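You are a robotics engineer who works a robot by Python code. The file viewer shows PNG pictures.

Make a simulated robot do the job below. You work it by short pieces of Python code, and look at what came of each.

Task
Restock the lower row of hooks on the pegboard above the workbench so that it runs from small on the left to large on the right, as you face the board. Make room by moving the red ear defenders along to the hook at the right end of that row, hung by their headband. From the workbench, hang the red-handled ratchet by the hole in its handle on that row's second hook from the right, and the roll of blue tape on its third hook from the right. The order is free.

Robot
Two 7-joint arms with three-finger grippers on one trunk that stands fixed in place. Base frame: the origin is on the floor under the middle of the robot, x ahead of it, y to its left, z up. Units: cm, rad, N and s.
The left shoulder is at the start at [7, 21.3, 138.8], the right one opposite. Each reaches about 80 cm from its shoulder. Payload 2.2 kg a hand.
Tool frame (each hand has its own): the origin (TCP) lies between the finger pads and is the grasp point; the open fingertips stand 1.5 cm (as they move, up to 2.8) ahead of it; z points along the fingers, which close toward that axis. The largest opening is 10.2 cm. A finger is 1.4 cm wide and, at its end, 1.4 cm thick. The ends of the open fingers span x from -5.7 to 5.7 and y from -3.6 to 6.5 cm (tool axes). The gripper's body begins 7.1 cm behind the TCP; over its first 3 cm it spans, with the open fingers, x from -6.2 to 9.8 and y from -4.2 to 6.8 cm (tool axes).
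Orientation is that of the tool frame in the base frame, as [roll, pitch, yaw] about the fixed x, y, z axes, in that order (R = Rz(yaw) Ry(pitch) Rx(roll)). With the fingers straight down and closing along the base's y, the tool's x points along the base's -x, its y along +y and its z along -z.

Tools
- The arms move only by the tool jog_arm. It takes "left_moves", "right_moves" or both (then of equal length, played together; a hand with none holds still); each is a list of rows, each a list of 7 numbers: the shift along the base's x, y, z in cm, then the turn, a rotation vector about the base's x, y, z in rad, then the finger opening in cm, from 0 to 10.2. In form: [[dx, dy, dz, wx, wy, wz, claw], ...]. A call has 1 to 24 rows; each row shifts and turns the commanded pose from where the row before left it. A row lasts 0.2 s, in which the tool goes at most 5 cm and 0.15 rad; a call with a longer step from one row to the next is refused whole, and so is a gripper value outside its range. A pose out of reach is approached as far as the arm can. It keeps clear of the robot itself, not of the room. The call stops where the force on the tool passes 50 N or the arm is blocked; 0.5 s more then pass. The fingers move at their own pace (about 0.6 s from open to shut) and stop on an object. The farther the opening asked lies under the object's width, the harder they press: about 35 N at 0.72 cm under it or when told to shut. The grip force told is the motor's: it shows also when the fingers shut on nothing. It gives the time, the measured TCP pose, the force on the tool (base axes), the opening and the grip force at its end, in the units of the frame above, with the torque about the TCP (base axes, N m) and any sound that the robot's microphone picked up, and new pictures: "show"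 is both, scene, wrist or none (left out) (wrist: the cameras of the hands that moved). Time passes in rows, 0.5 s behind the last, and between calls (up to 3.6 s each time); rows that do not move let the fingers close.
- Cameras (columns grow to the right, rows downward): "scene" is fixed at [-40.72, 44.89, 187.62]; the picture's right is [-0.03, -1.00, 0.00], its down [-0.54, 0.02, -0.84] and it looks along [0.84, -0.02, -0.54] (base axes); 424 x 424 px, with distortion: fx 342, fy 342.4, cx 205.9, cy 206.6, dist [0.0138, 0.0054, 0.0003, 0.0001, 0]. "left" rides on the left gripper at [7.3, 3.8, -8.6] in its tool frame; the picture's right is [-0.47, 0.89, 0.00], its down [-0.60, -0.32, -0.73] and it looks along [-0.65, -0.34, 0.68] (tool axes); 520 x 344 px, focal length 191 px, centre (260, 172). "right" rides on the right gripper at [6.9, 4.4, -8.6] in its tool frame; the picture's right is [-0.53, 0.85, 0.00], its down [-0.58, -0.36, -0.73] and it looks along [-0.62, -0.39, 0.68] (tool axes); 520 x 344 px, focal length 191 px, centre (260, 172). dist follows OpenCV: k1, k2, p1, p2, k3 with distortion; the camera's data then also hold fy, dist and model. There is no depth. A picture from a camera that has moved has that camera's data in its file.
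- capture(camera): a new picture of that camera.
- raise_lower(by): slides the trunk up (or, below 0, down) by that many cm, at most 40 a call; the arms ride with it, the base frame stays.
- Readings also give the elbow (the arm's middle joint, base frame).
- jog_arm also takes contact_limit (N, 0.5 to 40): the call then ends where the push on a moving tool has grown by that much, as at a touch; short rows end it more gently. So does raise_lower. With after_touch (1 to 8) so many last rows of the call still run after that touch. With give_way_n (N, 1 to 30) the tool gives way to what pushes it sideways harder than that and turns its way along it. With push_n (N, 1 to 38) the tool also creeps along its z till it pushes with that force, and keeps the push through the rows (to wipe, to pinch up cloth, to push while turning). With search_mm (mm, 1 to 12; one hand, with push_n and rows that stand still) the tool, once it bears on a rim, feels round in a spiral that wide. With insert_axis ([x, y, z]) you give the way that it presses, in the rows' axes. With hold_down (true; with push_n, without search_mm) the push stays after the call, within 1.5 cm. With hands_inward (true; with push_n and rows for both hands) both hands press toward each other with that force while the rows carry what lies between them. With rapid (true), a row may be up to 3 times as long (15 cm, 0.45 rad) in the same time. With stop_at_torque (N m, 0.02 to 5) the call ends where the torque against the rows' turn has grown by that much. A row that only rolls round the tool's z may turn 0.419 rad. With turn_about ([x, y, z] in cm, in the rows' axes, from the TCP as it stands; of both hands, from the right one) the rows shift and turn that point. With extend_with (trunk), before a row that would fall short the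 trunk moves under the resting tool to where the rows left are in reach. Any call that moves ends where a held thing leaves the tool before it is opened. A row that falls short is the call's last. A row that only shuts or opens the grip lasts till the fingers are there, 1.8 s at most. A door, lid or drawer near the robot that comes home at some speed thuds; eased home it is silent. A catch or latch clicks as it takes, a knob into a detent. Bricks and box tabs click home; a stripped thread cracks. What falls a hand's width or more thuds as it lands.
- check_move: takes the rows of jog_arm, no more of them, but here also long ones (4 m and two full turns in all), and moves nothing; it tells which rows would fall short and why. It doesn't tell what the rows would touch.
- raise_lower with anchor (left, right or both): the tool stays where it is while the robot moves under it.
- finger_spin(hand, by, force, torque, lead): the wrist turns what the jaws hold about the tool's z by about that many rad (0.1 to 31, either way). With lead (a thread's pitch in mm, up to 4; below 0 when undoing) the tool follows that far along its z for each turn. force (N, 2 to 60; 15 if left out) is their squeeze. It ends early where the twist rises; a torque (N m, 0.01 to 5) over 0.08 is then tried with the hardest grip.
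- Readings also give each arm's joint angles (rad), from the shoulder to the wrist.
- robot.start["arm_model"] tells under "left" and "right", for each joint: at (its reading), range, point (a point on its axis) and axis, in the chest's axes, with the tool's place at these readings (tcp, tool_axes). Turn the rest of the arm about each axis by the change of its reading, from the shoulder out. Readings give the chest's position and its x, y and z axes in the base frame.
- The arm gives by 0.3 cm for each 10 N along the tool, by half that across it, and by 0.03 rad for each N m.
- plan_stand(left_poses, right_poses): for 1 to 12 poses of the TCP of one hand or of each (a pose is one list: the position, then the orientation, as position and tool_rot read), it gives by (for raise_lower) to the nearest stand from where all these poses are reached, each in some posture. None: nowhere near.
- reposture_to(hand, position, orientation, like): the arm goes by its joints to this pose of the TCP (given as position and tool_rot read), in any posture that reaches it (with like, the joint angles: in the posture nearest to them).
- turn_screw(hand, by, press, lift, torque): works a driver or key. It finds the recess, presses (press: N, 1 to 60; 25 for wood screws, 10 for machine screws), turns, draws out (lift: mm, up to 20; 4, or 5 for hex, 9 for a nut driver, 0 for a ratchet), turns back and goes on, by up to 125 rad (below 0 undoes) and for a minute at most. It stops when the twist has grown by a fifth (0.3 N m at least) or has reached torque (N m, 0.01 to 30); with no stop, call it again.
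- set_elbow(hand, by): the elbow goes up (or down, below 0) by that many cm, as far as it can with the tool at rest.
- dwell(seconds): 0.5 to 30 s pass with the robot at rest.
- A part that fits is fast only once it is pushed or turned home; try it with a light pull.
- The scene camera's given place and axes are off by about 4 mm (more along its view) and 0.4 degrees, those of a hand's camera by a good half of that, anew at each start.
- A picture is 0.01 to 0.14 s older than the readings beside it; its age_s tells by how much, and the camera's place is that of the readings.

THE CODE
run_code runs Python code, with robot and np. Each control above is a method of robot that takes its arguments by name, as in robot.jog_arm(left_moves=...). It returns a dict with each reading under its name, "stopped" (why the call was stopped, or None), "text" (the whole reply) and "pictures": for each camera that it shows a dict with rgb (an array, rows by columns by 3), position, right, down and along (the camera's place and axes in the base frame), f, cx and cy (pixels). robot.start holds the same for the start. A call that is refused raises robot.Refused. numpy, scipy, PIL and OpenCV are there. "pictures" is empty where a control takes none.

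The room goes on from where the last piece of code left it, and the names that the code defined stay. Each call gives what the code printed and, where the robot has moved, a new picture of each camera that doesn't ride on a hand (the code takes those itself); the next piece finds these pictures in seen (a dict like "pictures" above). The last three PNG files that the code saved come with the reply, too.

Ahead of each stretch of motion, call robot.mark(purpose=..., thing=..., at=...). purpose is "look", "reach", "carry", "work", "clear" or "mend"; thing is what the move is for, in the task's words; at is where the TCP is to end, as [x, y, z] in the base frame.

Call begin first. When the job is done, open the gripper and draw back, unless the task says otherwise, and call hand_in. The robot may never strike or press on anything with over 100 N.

Request:
begin()

```text
The code runs in /workdir/runs/start0.
time_s: 0.0
left_position: [17.09, 23.16, 155.53]
left_tool_rot: [-3.14, 0.0, -3.142]
left_force: [-0.4, 0.9, 0.1]
left_torque: [-0.01, 0.01, 0.02]
left_width: 9.99
left_finger_force: 0.0
left_joint angles: [0.459, 2.515, 0.557, 1.854, -0.237, 2.011, -2.454]
left_elbow: [-2.01, 37.78, 162.48]
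right_position: [28.18, 5.12, 155.25]
right_tool_rot: [3.14, 0.001, 3.138]
right_force: [0.1, 0.3, 0.1]
right_torque: [0.04, 0.03, 0.03]
right_width: 9.96
right_finger_force: 0.1
right_joint angles: [2.62, 0.037, -1.553, 1.223, -0.557, 1.909, -1.754]
right_elbow: [21.82, -19.7, 165.05]
trunk travel left (down, up): [-92.5, 1.5]
chest position: [0.01, -0.05, 138.87]
chest axes: [[1.0, -0.0002, 0.0], [0.0002, 1.0, 0.0], [0.0, 0.0, 1.0]]
at 0 s; pictures: scene
```

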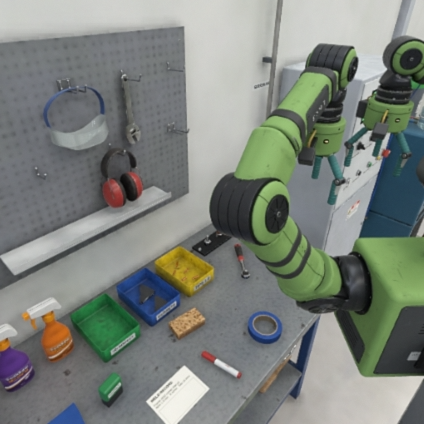

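```python
from PIL import Image
import cv2, json
print(robot.start.keys())
for k,v in robot.start.items():
    if k not in ('pictures','text'): print(k, v)
p=robot.start['pictures']['scene']
print({k:v for k,v in p.items() if k!='rgb'})
def up(img, name, box=None, s=3):
    im=Image.fromarray(img)
    if box: im=im.crop(box)
    im=im.resize((im.width*s, im.height*s), Image.BICUBIC); im.save(name)
up(p['rgb'],'s.png',s=3)
L=robot.capture(camera='left'); R=robot.capture(camera='right')
print(L['text']); 
up(L['pictures']['left']['rgb'],'l.png',s=2); up(R['pictures']['right']['rgb'],'r.png',s=2)
print({k:v for k,v in L['pictures']['left'].items() if k!='rgb'})
```

```text
dict_keys(['stopped', 'text', 'time_s', 'left_position', 'left_tool_rot', 'left_force', 'left_torque', 'left_width', 'left_finger_force', 'left_joint angles', 'left_elbow', 'right_position', 'right_tool_rot', 'right_force', 'right_torque', 'right_width', 'right_finger_force', 'right_joint angles', 'right_elbow', 'trunk travel left (down, up)', 'chest position', 'chest axes', 'pictures', 'arm_model'])
stopped None
time_s 0.0
left_position [17.09, 23.16, 155.53]
left_tool_rot [-3.14, 0.0, -3.142]
left_force [-0.4, 0.9, 0.1]
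left_torque [-0.01, 0.01, 0.02]
left_width 9.99
left_finger_force 0.0
left_joint angles [0.459, 2.515, 0.557, 1.854, -0.237, 2.011, -2.454]
left_elbow [-2.01, 37.78, 162.48]
right_position [28.18, 5.12, 155.25]
right_tool_rot [3.14, 0.001, 3.138]
right_force [0.1, 0.3, 0.1]
right_torque [0.04, 0.03, 0.03]
right_width 9.96
right_finger_force 0.1
right_joint angles [2.62, 0.037, -1.553, 1.223, -0.557, 1.909, -1.754]
right_elbow [21.82, -19.7, 165.05]
trunk travel left (down, up) [-92.5, 1.5]
chest position [0.01, -0.05, 138.87]
chest axes [[1.0, -0.0002, 0.0], [0.0002, 1.0, 0.0], [0.0, 0.0, 1.0]]
arm_model {'left': {'at': [0.4592, 2.51519, 0.55624, 1.85354, -0.23667, 2.00992, -2.45411], 'range': [[-1.15192, 2.96706], [-0.40143, 2.56563], [-2.56563, 2.56563], [0.03491, 2.51327], [-2.86234, 2.86234], [-2.00713, 2.00713], [-3.00197, 3.00197]], 'point': [[7.0, 14.62, 0.0], [7.0, 21.33, 0.0], [3.75, 26.63, 6.57], [-2.04, 37.78, 23.78], [3.7, 33.94, 30.1], [16.95, 23.07, 38.15], [16.95, 23.06, 32.65]], 'axis': [[0.0, -1.0, 0.0], [0.8964, 0.0, 0.4433], [0.3591, -0.5863, -0.7262], [0.694, 0.688, -0.2123], [-0.6995, 0.5743, -0.4254], [0.6346, 0.7728, -0.0001], [-0.0001, 0.0003, 1.0]], 'slides': [False, False, False, False, False, False, False], 'tcp': [16.95, 23.06, 16.8], 'tool_axes': [[-1.0, 0.0, -0.0001], [0.0, 1.0, -0.0003], [0.0001, -0.0003, -1.0]]}, 'right': {'at': [2.62026, 0.03683, -1.55299, 1.22313, -0.55589, 1.90852, -1.75318], 'range': [[-1.15192, 2.96706], [-0.40143, 2.56563], [-2.56563, 2.56563], [0.03491, 2.51327], [-2.86234, 2.86234], [-2.00713, 2.00713], [-3.00197, 3.00197]], 'point': [[7.0, -14.62, 0.0], [7.0, -21.33, 0.0], [11.5, -21.66, 7.84], [22.02, -19.57, 26.25], [24.9, -12.39, 31.53], [28.16, 5.15, 37.84], [28.16, 5.17, 32.34]], 'axis': [[0.0, -1.0, 0.0], [0.8672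, 0.0, -0.498], [0.4977, -0.0369, 0.8666], [-0.8674, -0.0177, 0.4974], [0.1723, 0.9268, 0.3336], [-0.9831, 0.1829, -0.0001], [0.0006, 0.0022, -1.0]], 'slides': [False, False, False, False, False, False, False], 'tcp': [28.17, 5.2, 16.49], 'tool_axes': [[-1.0, 0.0015, -0.0005], [0.0015, 1.0, 0.0022], [0.0006, 0.0022, -1.0]]}}
{'position': array([-40.72,  44.89, 187.62]), 'right': array([-0.0291, -0.9996,  0.    ]), 'down': array([-0.5383,  0.0157, -0.8426]), 'along': array([ 0.8423, -0.0245, -0.5385]), 'f': 342.0, 'cx': 205.9, 'cy': 206.6, 'fy': 342.4, 'dist': array([0.0138, 0.0054, 0.0003, 0.0001, 0.    ]), 'model': 'radial', 'age_s': 0.079}
taken
{'position': array([  9.61,  26.94, 164.08]), 'right': array([ 0.4653,  0.8851, -0.0015]), 'down': array([ 0.6038, -0.3161,  0.7317]), 'along': array([ 0.6472, -0.3414, -0.6815]), 'f': 190.6, 'cx': 260.0, 'cy': 172.0, 'age_s': 0.037}
at 0 s; pictures: s.png, l.png, r.png
```

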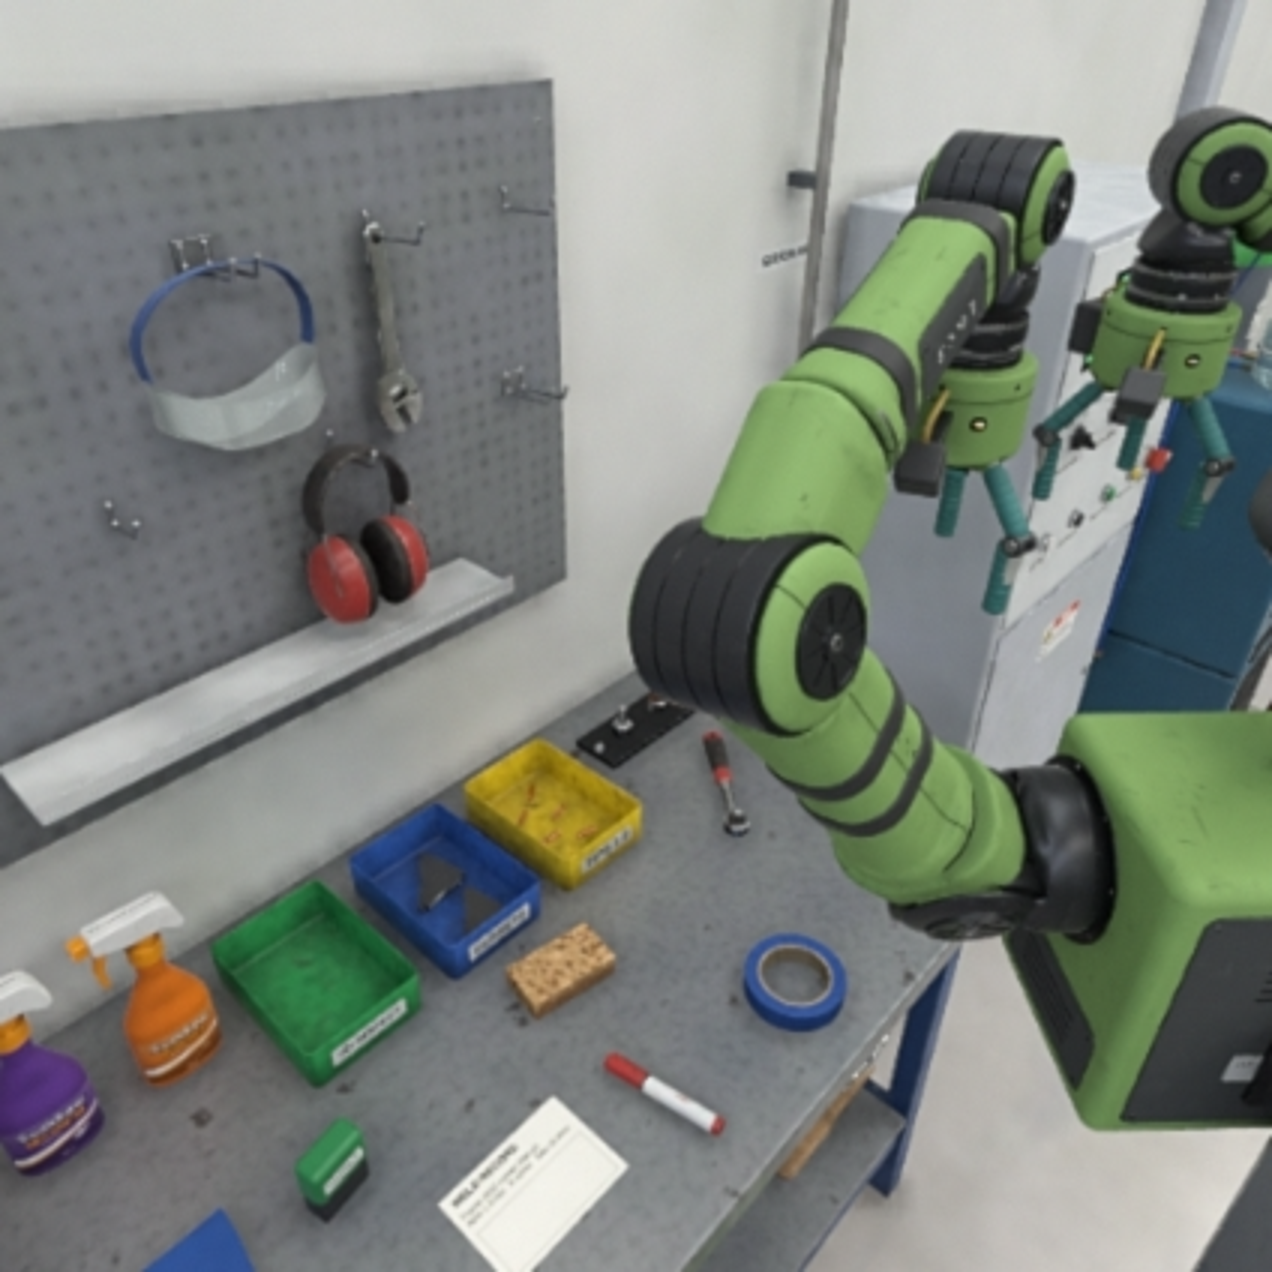

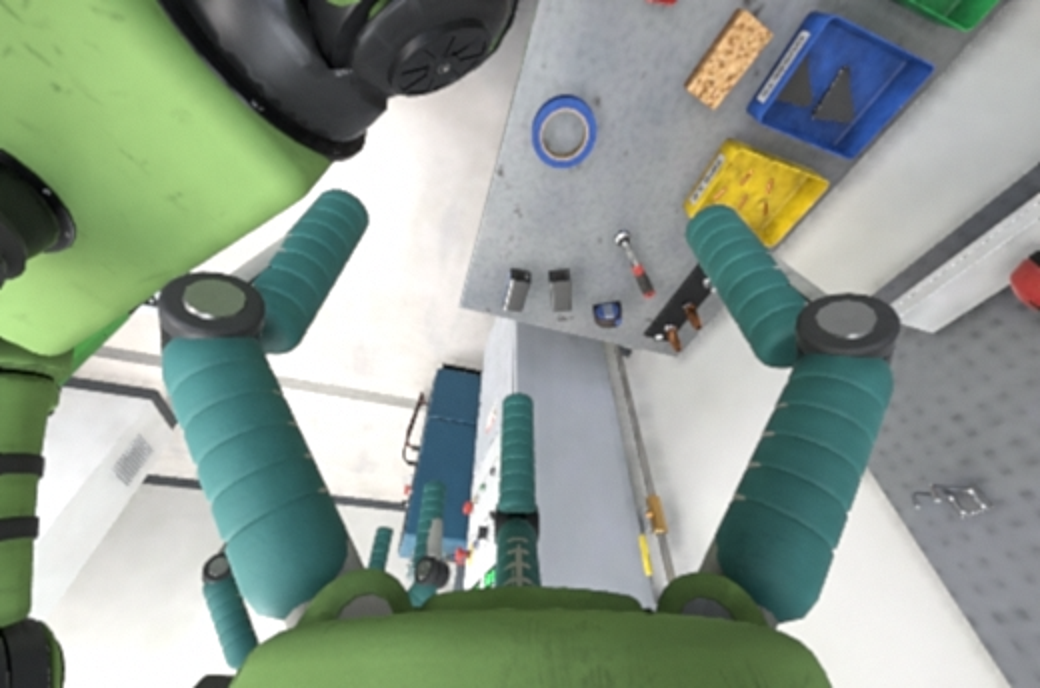

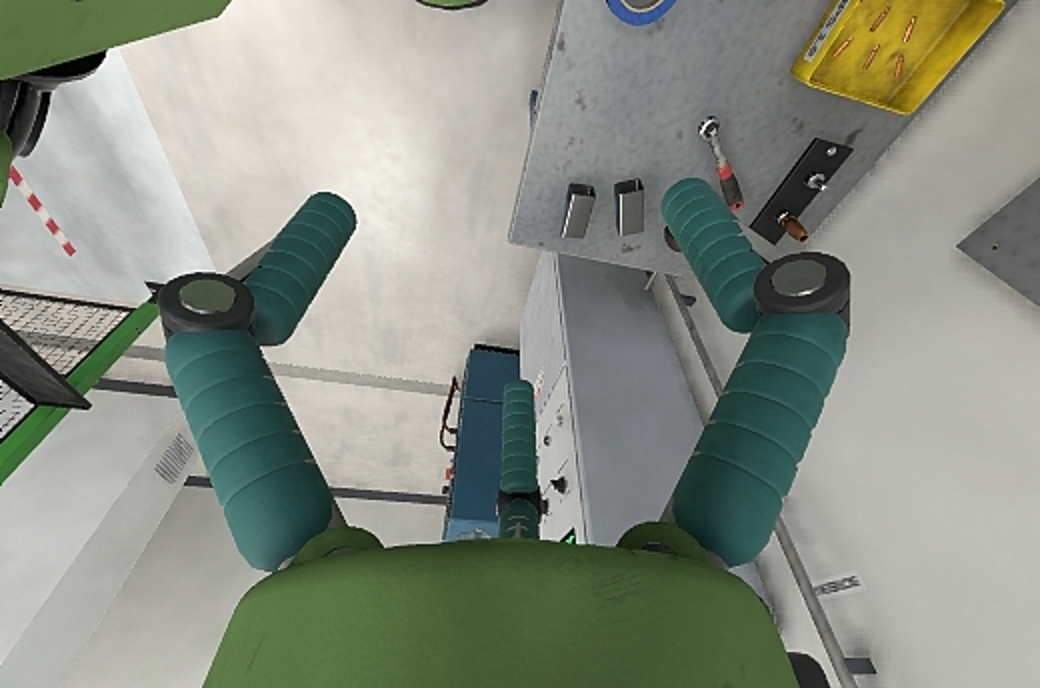

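```python
def cap(cam,n=6):
    ps=[robot.capture(camera=cam)['pictures'][cam] for _ in range(n)]
    p=dict(ps[-1]); p['rgb']=np.clip(np.mean([q['rgb'].astype(float) for q in ps],0),0,255).astype(np.uint8)
    return p
S0=cap('scene',12); L0=cap('left',8); R0=cap('right',8)
from PIL import ImageDraw
def crop(p,name,box,s=8,grid=10,gam=1.0,pts=None):
    img=p['rgb'] if isinstance(p,dict) else p
    if gam!=1.0: img=(255*(img/255.)**gam).astype(np.uint8)
    im=Image.fromarray(img).crop(box); im=im.resize((im.width*s,im.height*s),Image.LANCZOS)
    d=ImageDraw.Draw(im)
    if grid:
        for x in range((box[0]//grid+1)*grid,box[2],grid):
            X=(x-box[0]+.5)*s; d.line([(X,0),(X,8)],fill=(255,255,0)); d.text((X+2,8),str(x),fill=(255,255,0))
        for y in range((box[1]//grid+1)*grid,box[3],grid):
            Y=(y-box[1]+.5)*s; d.line([(0,Y),(8,Y)],fill=(255,255,0)); d.text((10,Y-4),str(y),fill=(255,255,0))
    if pts is not None:
        for u,v in pts:
            X=(u-box[0]+.5)*s;Y=(v-box[1]+.5)*s; d.ellipse([X-2,Y-2,X+2,Y+2],fill=(0,255,0))
    im.save(name)
def ray(p,u,v):
    x=(u-p['cx'])/p['f']; y=(v-p['cy'])/p.get('fy',p['f'])
    if 'dist' in p:
        K=np.array([[p['f'],0,p['cx']],[0,p['fy'],p['cy']],[0,0,1]])
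        x,y=cv2.undistortPoints(np.array([[[u,v]]],float),K,np.array(p['dist']))[0,0]
    d=np.array(p['along'])+x*np.array(p['right'])+y*np.array(p['down'])
    return np.array(p['position'],float), d/np.linalg.norm(d)
def proj(p,X):
    X=np.array(X,float)-p['position']
    c=np.array([X@p['right'],X@p['down'],X@p['along']]).T
    x=c[...,0]/c[...,2]; y=c[...,1]/c[...,2]
    if 'dist' in p:
        k1,k2,p1,p2,k3=p['dist']; r2=x*x+y*y; g=1+k1*r2+k2*r2*r2+k3*r2**3
        x,y=x*g+2*p1*x*y+p2*(r2+2*x*x), y*g+p1*(r2+2*y*y)+2*p2*x*y
    return np.stack([p['cx']+p['f']*x,p['cy']+p.get('fy',p['f'])*y],-1)
def tri(*obs):
    A=np.zeros((3,3));b=np.zeros(3)
    for p,u,v in obs:
        o,d=ray(p,u,v); M=np.eye(3)-np.outer(d,d); A+=M;b+=M@o
    X=np.linalg.solve(A,b)
    return X,[np.round(proj(p,X)-[u,v],1).tolist() for p,u,v in obs]
def onplane(p,u,v,P0,n):
    o,d=ray(p,u,v); n=np.array(n,float); return o+d*((np.array(P0)-o)@n)/(d@n)
np.set_printoptions(precision=2,suppress=True)
crop(S0,'a.png',(90,110,200,220),s=10)
crop(S0,'b.png',(15,50,145,200),s=8)
crop(L0,'c.png',(420,100,520,300),s=6)
```

```text
at 0 s; pictures: a.png, b.png, c.png
```

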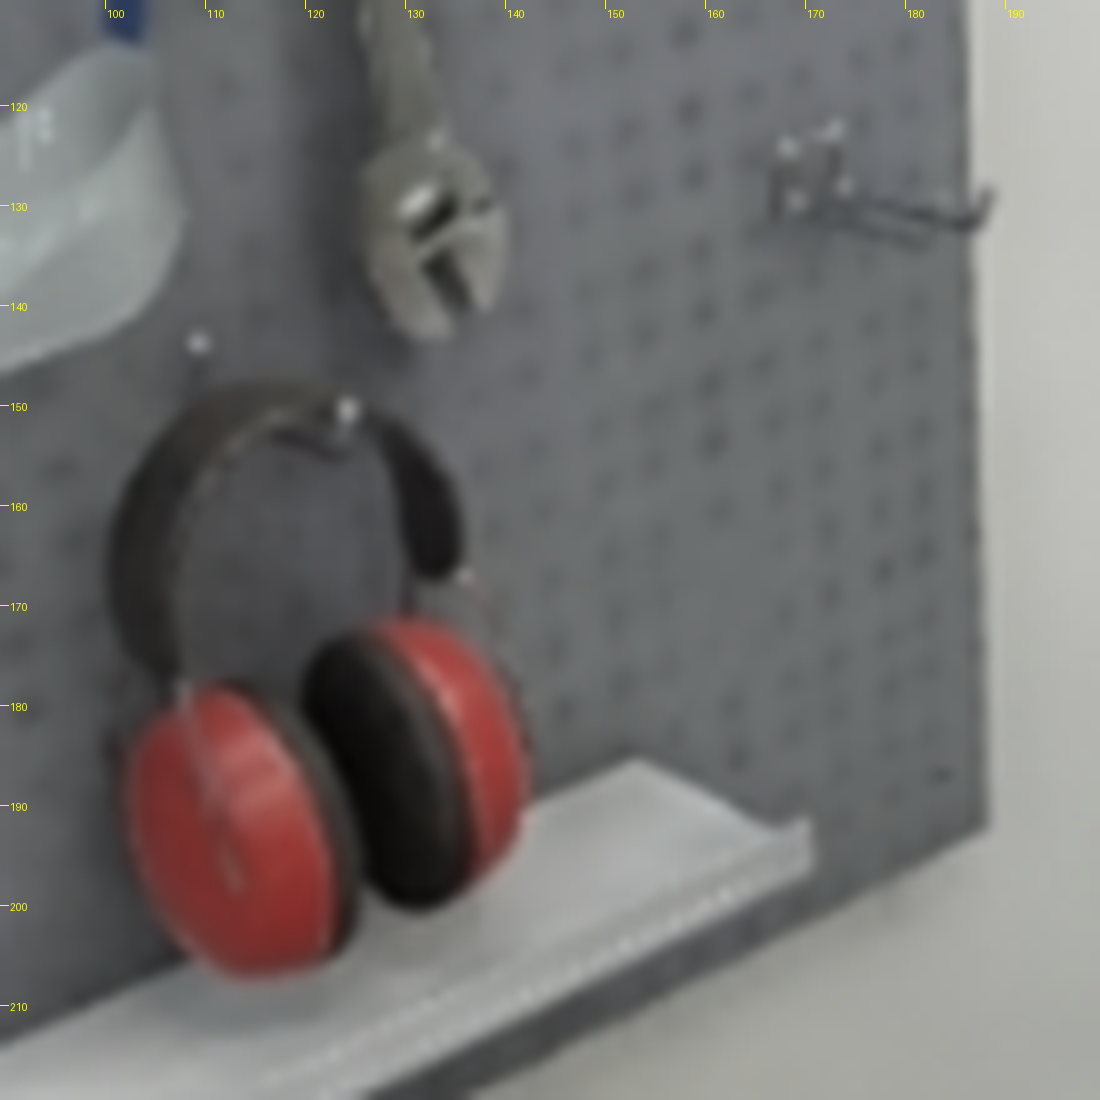

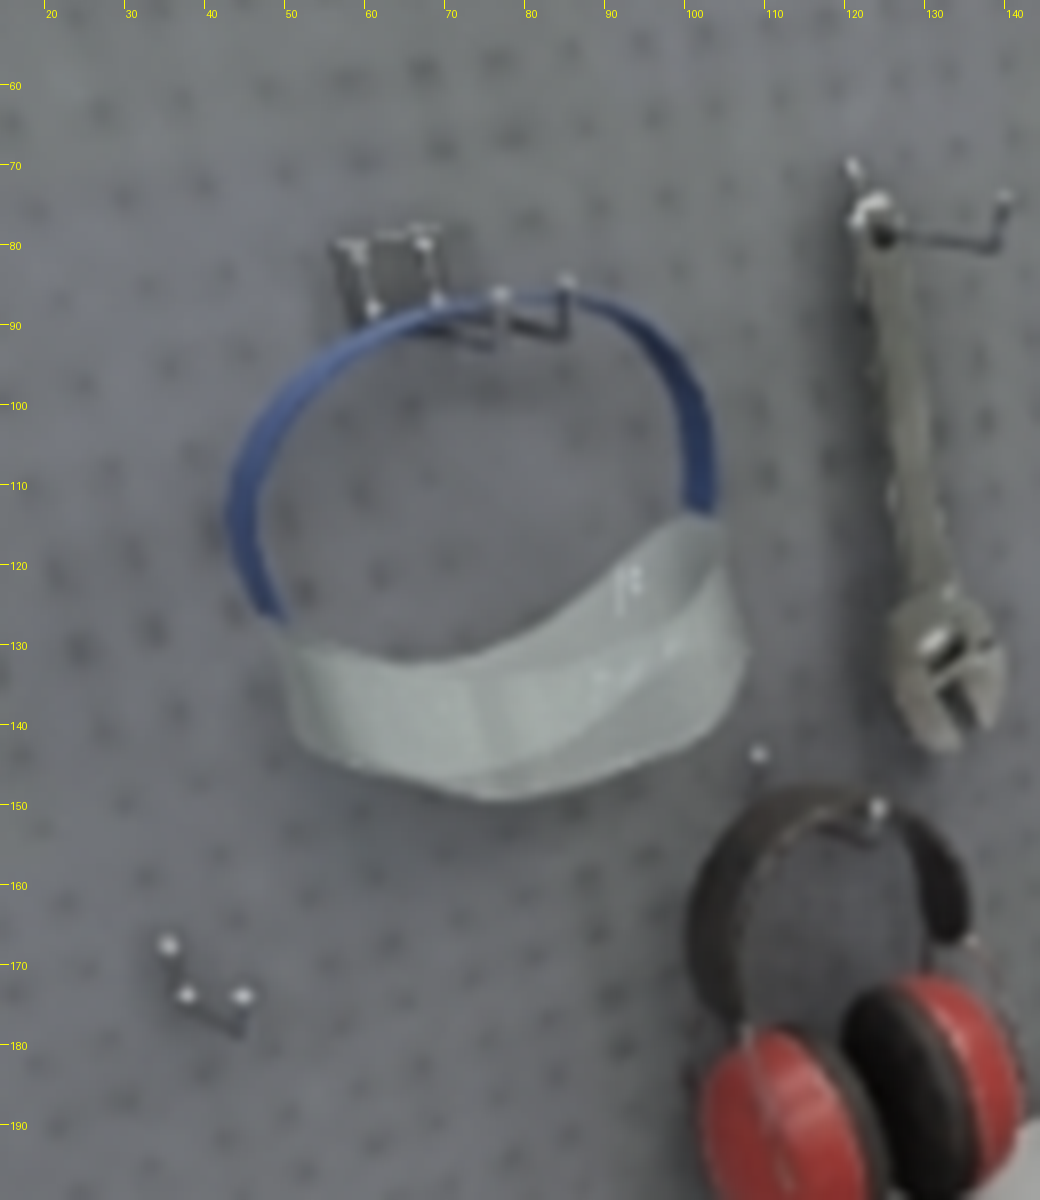

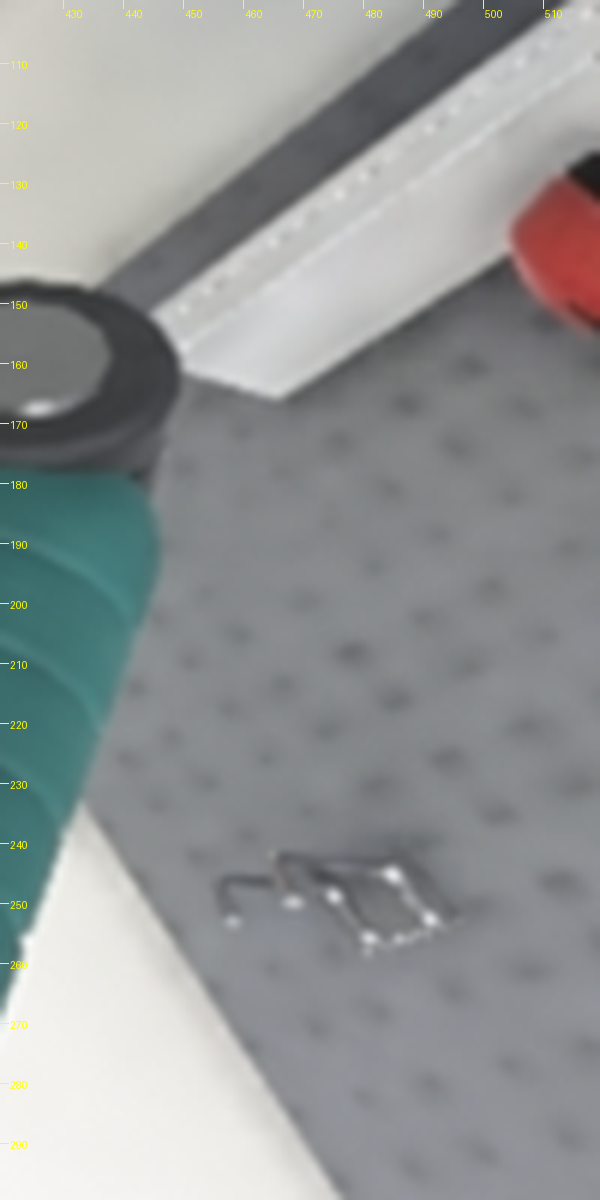

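```python
print('hook top L',tri((S0,168.3,124.2),(L0,491,252.3)))
print('hook top R',tri((S0,173,122.5),(L0,481,255.7)))
print('hook knee L',tri((S0,169.2,129.5),(L0,485,245.2)))
print('hook knee R',tri((S0,174,128),(L0,475,248.7)))
print('hook tip R',tri((S0,188.5,128),(L0,458.3,253)))
print('hook tip L',tri((S0,184,129.5),(L0,468.3,249.7)))
print('shelf corner',tri((S0,153,185.3),(L0,465.5,166)))
print('board corner',tri((S0,188.5,192.3),(R0,478.5,122.5)))
crop(S0,'a.png',(215,225,305,355),s=8)
crop(L0,'b.png',(220,35,350,185),s=7)
crop(R0,'c.png',(290,0,420,130),s=8)
```

```text
hook top L (array([ 78.04,  54.84, 146.64]), [[-0.0, 0.2], [0.1, 0.3]])
hook top R (array([ 79.65,  53.25, 146.69]), [[-0.1, 0.2], [0.1, 0.3]])
hook knee L (array([ 77.4 ,  54.56, 144.99]), [[-0.0, -0.0], [0.0, 0.0]])
hook knee R (array([ 78.98,  52.92, 144.99]), [[0.0, -0.1], [-0.0, -0.1]])
hook tip R (array([ 73.85,  47.57, 146.8 ]), [[0.0, -0.2], [-0.0, -0.2]])
hook tip L (array([ 72.01,  49.08, 146.91]), [[0.0, -0.1], [-0.0, -0.1]])
shelf corner (array([ 72.22,  61.44, 125.1 ]), [[0.1, 0.3], [0.3, 0.4]])
board corner (array([ 83.36,  48.37, 114.76]), [[0.5, 1.5], [2.2, 1.5]])
at 0 s; pictures: a.png, b.png, c.png
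```

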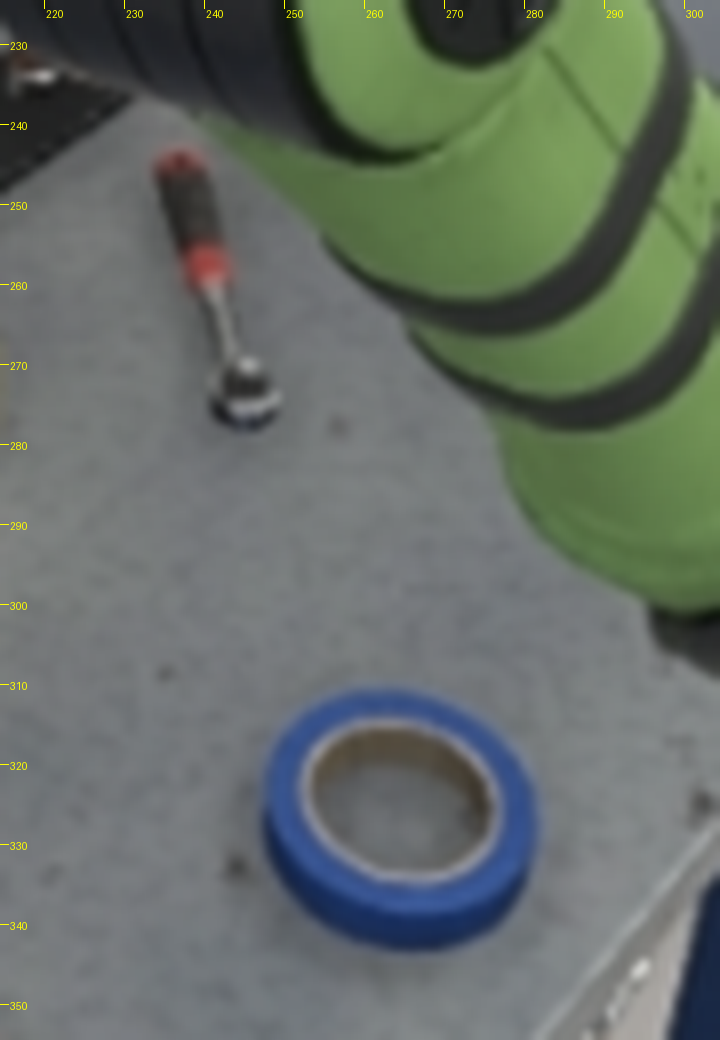

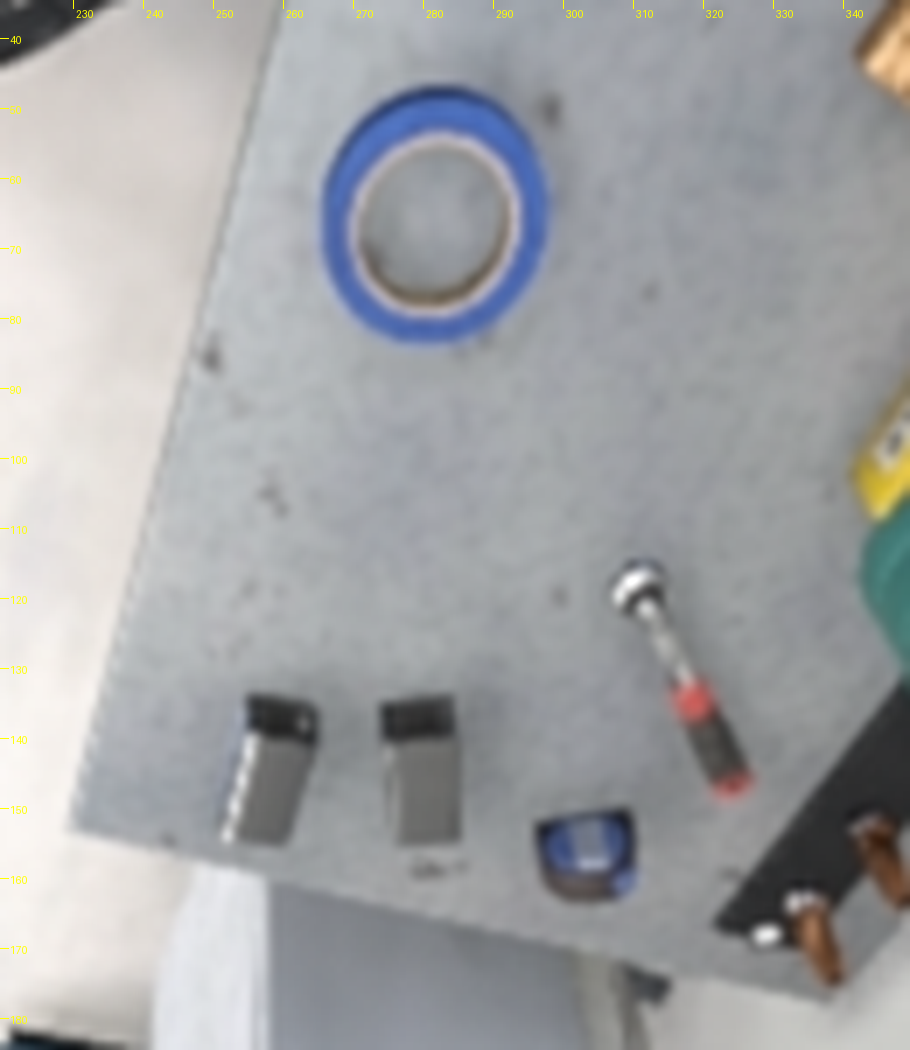

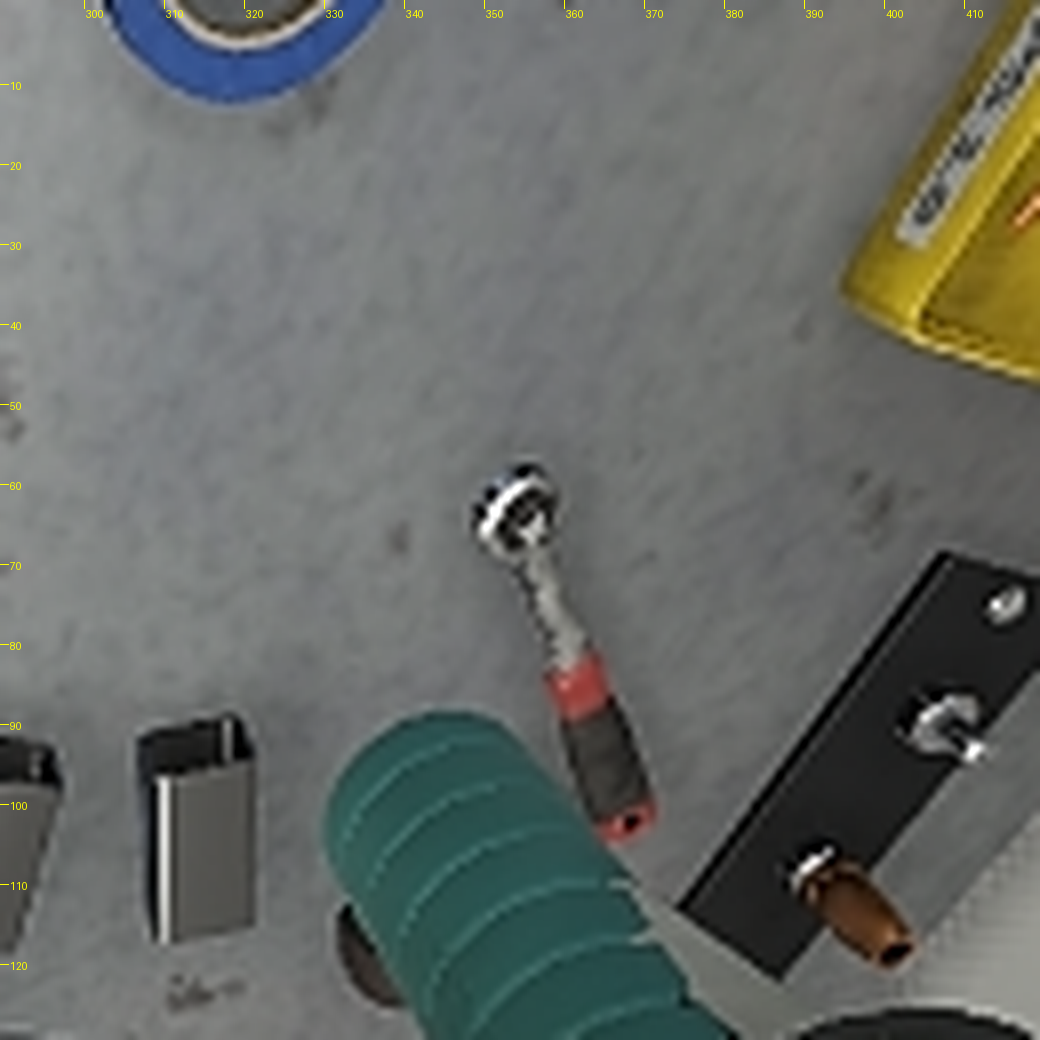

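```python
print('spot',tri((S0,256.7,277.7),(L0,299.6,119.6),(R0,339.3,66.7)))
print('spot2',tri((S0,244,332.7),(L0,298,50)))
print('spot3',tri((S0,302.3,324.8),(L0,249.6,85.5)))
print('hole',tri((S0,237,244.6),(L0,324.2,146.4),(R0,368.4,102.2)))
print('head',tri((S0,245.2,273),(L0,310.7,118.7),(R0,354.4,63.7)))
print('red collar',tri((S0,240.3,257.3),(L0,318.6,134.7),(R0,361.6,85.2)))
print('tape top centre',tri((S0,264.5,324.6),(L0,281.8,66.3)))
print('bench corner',tri((L0,229.5,153),(R0,254.5,120.5)))
# board direction from horizontal edges in scene
def hdir(p,a,b):
    _,d1=ray(p,*a);_,d2=ray(p,*b); n=np.cross(d1,d2); h=np.cross(n,[0,0,1]); h/=np.linalg.norm(h); return h,np.degrees(np.arctan2(h[1],h[0]))
print(hdir(S0,(0,42.7),(184,26)), hdir(S0,(0,288.5),(188.5,192.3)), hdir(S0,(0,255.7),(153,185.3)))
print(hdir(S0,(318,316),(229,423)))
# rectify board
def rect(p,P0,e,name,ur,zr,s=10):
    us=np.arange(ur[0],ur[1],1/s); zs=np.arange(zr[1],zr[0],-1/s)
    U,Z=np.meshgrid(us,zs); X=np.array([P0[0],P0[1],0])+U.reshape(-1,1)*e+Z.reshape(-1,1)*np.array([0,0,1.])
    uv=proj(p,X).reshape(U.shape+(2,)).astype(np.float32)
    im=cv2.remap(p['rgb'],uv[...,0],uv[...,1],cv2.INTER_CUBIC)
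    if name: Image.fromarray(im).save(name)
    return im
a=np.radians(-46); e=np.array([np.cos(a),np.sin(a),0])
rect(S0,[79,54.3],e,'a.png',(-85,15),(110,180),s=12);
```

```text
spot (array([57.22, 21.25, 90.87]), [[1.8, 1.0], [0.1, -0.7], [2.2, 1.0]])
spot2 (array([32.31, 29.7 , 90.78]), [[1.2, 0.5], [1.2, -0.1]])
spot3 (array([34.66,  9.64, 91.33]), [[1.2, 0.1], [1.0, -0.3]])
hole (array([75.81, 27.14, 92.43]), [[1.7, 1.3], [0.5, -0.5], [1.9, 1.1]])
head (array([58.32, 25.71, 92.25]), [[1.9, 1.4], [0.4, -0.3], [2.3, 0.8]])
red collar (array([67.79, 26.49, 92.1 ]), [[2.0, 1.4], [0.2, -0.9], [2.7, 1.5]])
tape top centre (array([33.55, 22.97, 93.19]), [[0.8, 0.2], [0.8, -0.1]])
bench corner (array([ 57.4 , -15.46,  93.43]), [[-0.4, -0.2], [0.5, 0.3]])
(array([-0.71,  0.71,  0.  ]), np.float64(134.9577694120552)) (array([-0.71,  0.71,  0.  ]), np.float64(134.99988670829669)) (array([-0.71,  0.7 ,  0.  ]), np.float64(135.59060801086133))
(array([ 0.7 , -0.71,  0.  ]), np.float64(-45.272040067389305))
at 0 s; pictures: a.png
```

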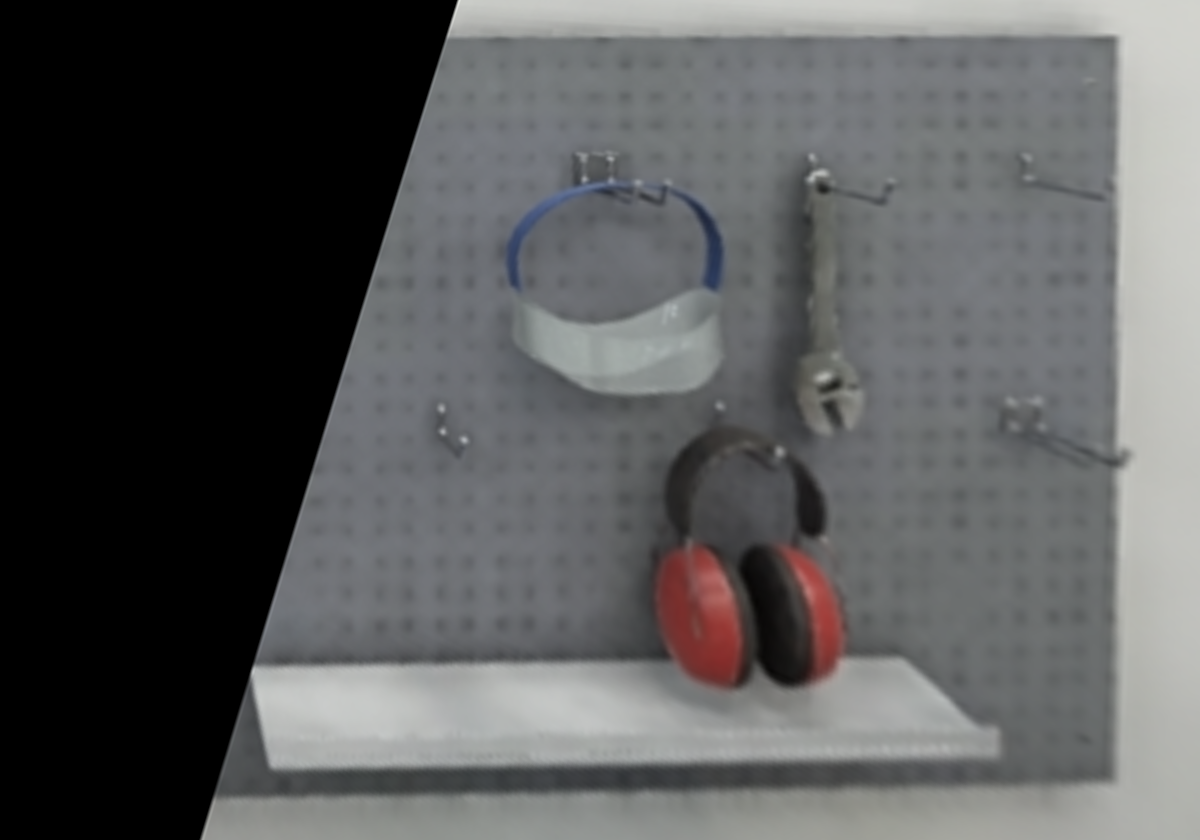

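```python
from scipy.spatial.transform import Rotation as Rot, Slerp
from scipy.optimize import least_squares
E=np.array([1,-1,0])/2**.5; N=np.array([1,1,0])/2**.5; Z=np.array([0,0,1.])
B=np.array([E,N,Z]).T
def b2w(*a): return B@np.array(a if len(a)==3 else a[0],float)
def w2b(X): return np.array(X)@B
AM=robot.start['arm_model']['left']
rng=np.array(AM['range'])
def fk(q,chest=(0,0,138.87),full=False):
    Rm=np.eye(3); t=np.zeros(3); pts=[]
    for i in range(7):
        p0=np.array(AM['point'][i]); ax=np.array(AM['axis'][i]); ax/=np.linalg.norm(ax)
        pts.append(Rm@p0+t+chest)
        Ri=Rot.from_rotvec(ax*(q[i]-AM['at'][i])).as_matrix()
        t=t+Rm@(p0-Ri@p0); Rm=Rm@Ri
    P=Rm@np.array(AM['tcp'])+t+chest; T=Rm@np.array(AM['tool_axes']).T
    return (P,T,np.array(pts)) if full else (P,T)
def ik(P,T,q0,chest=(0,0,138.87),wq=0.05):
    q0=np.clip(q0,rng[:,0]+1e-3,rng[:,1]-1e-3)
    def f(q):
        p,t=fk(q,chest); return np.r_[p-P,20*Rot.from_matrix(t@T.T).as_rotvec(),wq*(q-q0)]
    r=least_squares(f,q0,bounds=(rng[:,0],rng[:,1])); return r.x,np.linalg.norm(r.fun[:6])
q0=np.array(AM['at'])
for q4 in [0.035,0.2,0.4,0.6,0.8,1.0,1.5,2.5]:
    q=q0.copy(); q[3]=q4; _,_,pts=fk(q,full=True); print(q4,np.linalg.norm(pts[5]-pts[1]))
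for nm,uv,w in [('h1 top',(35.5,167.6),94),('h1 knee',(37.8,173.7),93.3),('h2 top',(109.3,143.7),94),('up wrench top',(121,70.3),94),('h3 topL',(168.3,124.2),94),('h3 topR',(173,122.5),94)]:
    print(nm,w2b(onplane(S0,*uv,b2w(0,w,0),N)))
for nm,uvs,uv0 in [('h1',[(37.8,173.7),(44,178.5),(44.8,173.9)],(35.5,167.6)),('h2',[(117,152.7),(123.3,154.8),(124.3,150.4)],(109.3,143.7)),('wr',[(125,78.6),(138.8,80.4),(140.2,74.2)],(121,70.3))]:
    P0=onplane(S0,*uv0,b2w(0,94,0),N)
    print(nm,[w2b(onplane(S0,*uv,P0,E)) for uv in uvs])
print([w2b(onplane(S0,*uv,b2w(18.55,0,0),E)) for uv in [(174,128),(186.7,131.8),(188.5,128)]])
im=rect(S0,b2w(0,88.5,0),E,None,(-35,25),(120,170),s=20)
def gridim(im,name,ur,zr,s,g=5):
    im=Image.fromarray(im); d=ImageDraw.Draw(im)
    for u in np.arange(np.ceil(ur[0]/g)*g,ur[1],g):
        d.text(((u-ur[0])*s+2,2),str(u),fill=(255,255,0))
        for z in np.arange(np.ceil(zr[0]/g)*g,zr[1],g):
            x,y=(u-ur[0])*s,(zr[1]-z)*s; d.line([(x-3,y),(x+3,y)],fill=(255,255,0)); d.line([(x,y-3),(x,y+3)],fill=(255,255,0))
    for z in np.arange(np.ceil(zr[0]/g)*g,zr[1],g): d.text((2,(zr[1]-z)*s+2),str(z),fill=(255,255,0))
    im.save(name)
gridim(im,'a.png',(-35,25),(120,170),20)
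crop(S0,'b.png',(290,70,424,215),s=8)
```

```text
0.035 58.09377251711494
0.2 58.28647410398833
0.4 57.98940270502466
0.6 57.113847088237165
0.8 55.668599096910675
1.0 53.66817729930394
1.5 46.38346508667341
2.5 23.844292218546006
h1 top [-31.15  94.   146.53]
h1 knee [-31.25  93.3  144.98]
h2 top [ -7.99  94.   146.56]
up wrench top [ -0.32  94.   167.09]
h3 topL [ 16.46  94.   146.68]
h3 topR [ 18.71  94.   146.75]
h1 [array([-31.15,  93.63, 144.82]), array([-31.15,  90.04, 144.66]), array([-31.15,  88.51, 146.56])]
h2 [array([ -7.99,  90.31, 144.64]), array([ -7.99,  86.93, 144.97]), array([ -7.99,  86.05, 146.66])]
wr [array([ -0.32,  92.48, 165.  ]), array([ -0.32,  85.79, 165.51]), array([ -0.32,  84.85, 167.3 ])]
[array([ 18.55,  93.43, 144.88]), array([ 18.55,  86.81, 145.14]), array([ 18.55,  85.84, 146.75])]
at 0 s; pictures: a.png, b.png
```

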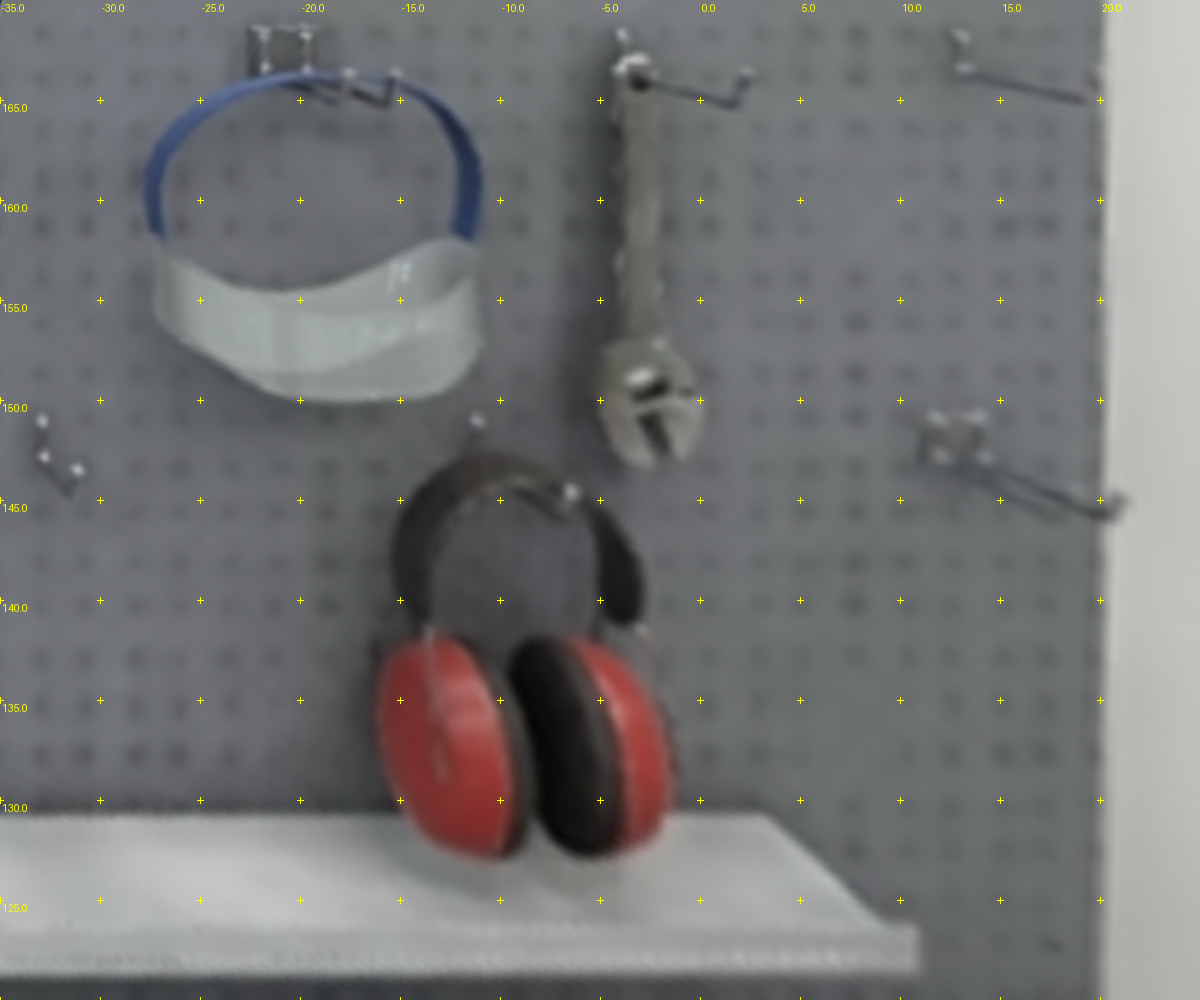

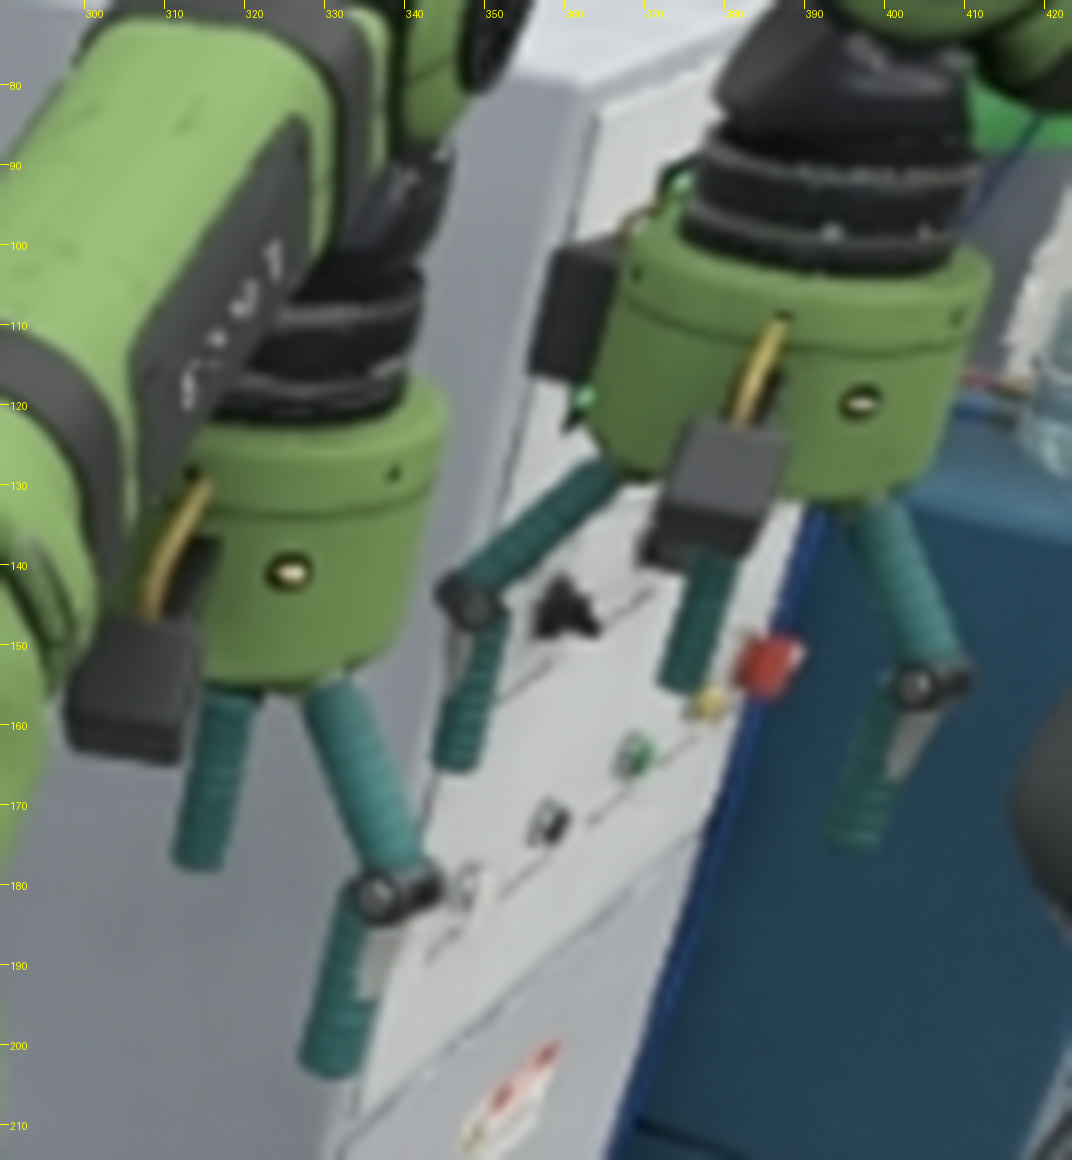

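```python
last=robot.start
def pose(r=None):
    r=r or last
    return np.array(r['left_position'],float), Rot.from_euler('xyz',r['left_tool_rot']).as_matrix()
def rv(axis,deg): return Rot.from_rotvec(np.array(axis,float)*np.radians(deg)).as_matrix()
def frame(z,y):
    z=np.array(z,float); z/=np.linalg.norm(z); y=np.array(y,float); y=y-z*(y@z); y/=np.linalg.norm(y); return np.array([np.cross(y,z),y,z]).T
def rows_from(Ps,Ts,Ws):
    return [[*map(float,Ps[i+1]-Ps[i]),*map(float,Rot.from_matrix(Ts[i+1]@Ts[i].T).as_rotvec()),float(Ws[i+1])] for i in range(len(Ps)-1)]
def bez(pts,t):
    pts=[np.array(p,float) for p in pts]
    while len(pts)>1: pts=[(1-t)*a+t*b for a,b in zip(pts[:-1],pts[1:])]
    return pts[0]
def ease(n,k=2):
    v=np.array([min(1,(i+.7)/(k+.7),(n-i-.3)/(k+.7)) for i in range(n)]); return np.r_[0,np.cumsum(v)/v.sum()]
def path(ctrl,T1,w0,w1,n,start=None,k=2):
    P0,T0=start or pose()
    c=[P0]+list(ctrl); tt=np.linspace(0,1,200); Q=np.array([bez(c,t) for t in tt]); sl=np.r_[0,np.cumsum(np.linalg.norm(np.diff(Q,axis=0),axis=1))]+1e-9*tt
    s=ease(n,k); Ps=[bez(c,np.interp(x*sl[-1],sl,tt)) for x in s]
    sr=Slerp([0,1],Rot.from_matrix([T0,T1])); Ts=[sr(min(1,x)).as_matrix() for x in s]
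    return Ps,Ts,[w0+(w1-w0)*x for x in s]
def show(r):
    P,T=pose(r); print('stopped',r['stopped'],'t',r['time_s'],'\nTCP',P,'uwz',w2b(P),'\n x',w2b(T[:,0]),'y',w2b(T[:,1]),'z',w2b(T[:,2]),'\nF(uwz)',w2b(r['left_force']),'M',w2b(r['left_torque']),'width',r['left_width'],r['left_finger_force'],'\nq',r['left_joint angles'],'elbow',r['left_elbow'],'chest',r.get('chest position'))
    for l in r['text'].split('\n'):
        if 'sound' in l.lower() or 'heard' in l.lower(): print(l)
def jog(rows,**k):
    global last
    last=robot.jog_arm(left_moves=rows,**k); show(last); return last
def sim(Ps,Ts,q,chest=(0,0,138.87),ev=3):
    for i,(P,T) in enumerate(zip(Ps,Ts)):
        q,er=ik(P,T,q,chest)
        if i%ev==0 or i==len(Ps)-1: print(i,q,round(er,2),'elbow',fk(q,chest,True)[2][3])
    return q
a=np.radians(50)
T_ear=frame(N,b2w(-np.sin(a),0,np.cos(a)))
pa=path([b2w(-12,74,143.5)],T_ear,10,5.5,16)
rows=rows_from(*pa)
print(np.abs(np.linalg.norm(np.array(rows)[:,:3],axis=1)).max(),np.linalg.norm(np.array(rows)[:,3:6],axis=1).max())
more=[[*b2w(0,15,0),0,0,0,5.5],[0,0,3,0,0,0,5.5],[*b2w(0,-8,0),0,0,0,5.5],[*b2w(25.5,0,0),0,0,0,5.5],[*b2w(0,8,0),0,0,0,5.5]]
print(robot.check_move(left_moves=rows+more)['text'])
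q=sim(pa[0],pa[1],q0)
```

```text
3.46410333558244 0.11422686078472857
left hand would fall short: row 15, 16, 17, 19, 20 (row 15: joint 5 at its end (1 is at the shoulder); short by 0.7 cm and 0.017 rad; another posture of the arm reaches the last pose; with extend_with the robot looks for a place from which the rows are in reach)
0 [ 0.46  2.51  0.55  1.86 -0.24  2.01 -2.46] 0.0 elbow [ -1.97  37.89 162.6 ]
3 [ 0.49  2.42  0.52  1.94 -0.54  1.95 -2.53] 0.0 elbow [ -1.8   40.18 160.89]
6 [ 0.57  2.24  0.39  2.12 -1.03  1.84 -2.58] 0.0 elbow [ -1.25  44.32 156.79]
9 [ 0.76  2.    0.07  2.3  -1.62  1.73 -2.62] 0.0 elbow [  0.2   48.64 150.09]
12 [ 0.99  2.03 -0.57  2.34 -2.25  1.32 -2.53] 0.0 elbow [ -1.69  49.07 147.4 ]
15 [ 1.67  1.85 -1.42  2.16 -2.86  1.13 -2.54] 0.52 elbow [  1.48  51.12 138.76]
16 [ 2.03  1.85 -1.71  2.13 -2.86  1.11 -2.65] 1.15 elbow [  2.24  51.12 136.1 ]
at 0 s; pictures: scene
```

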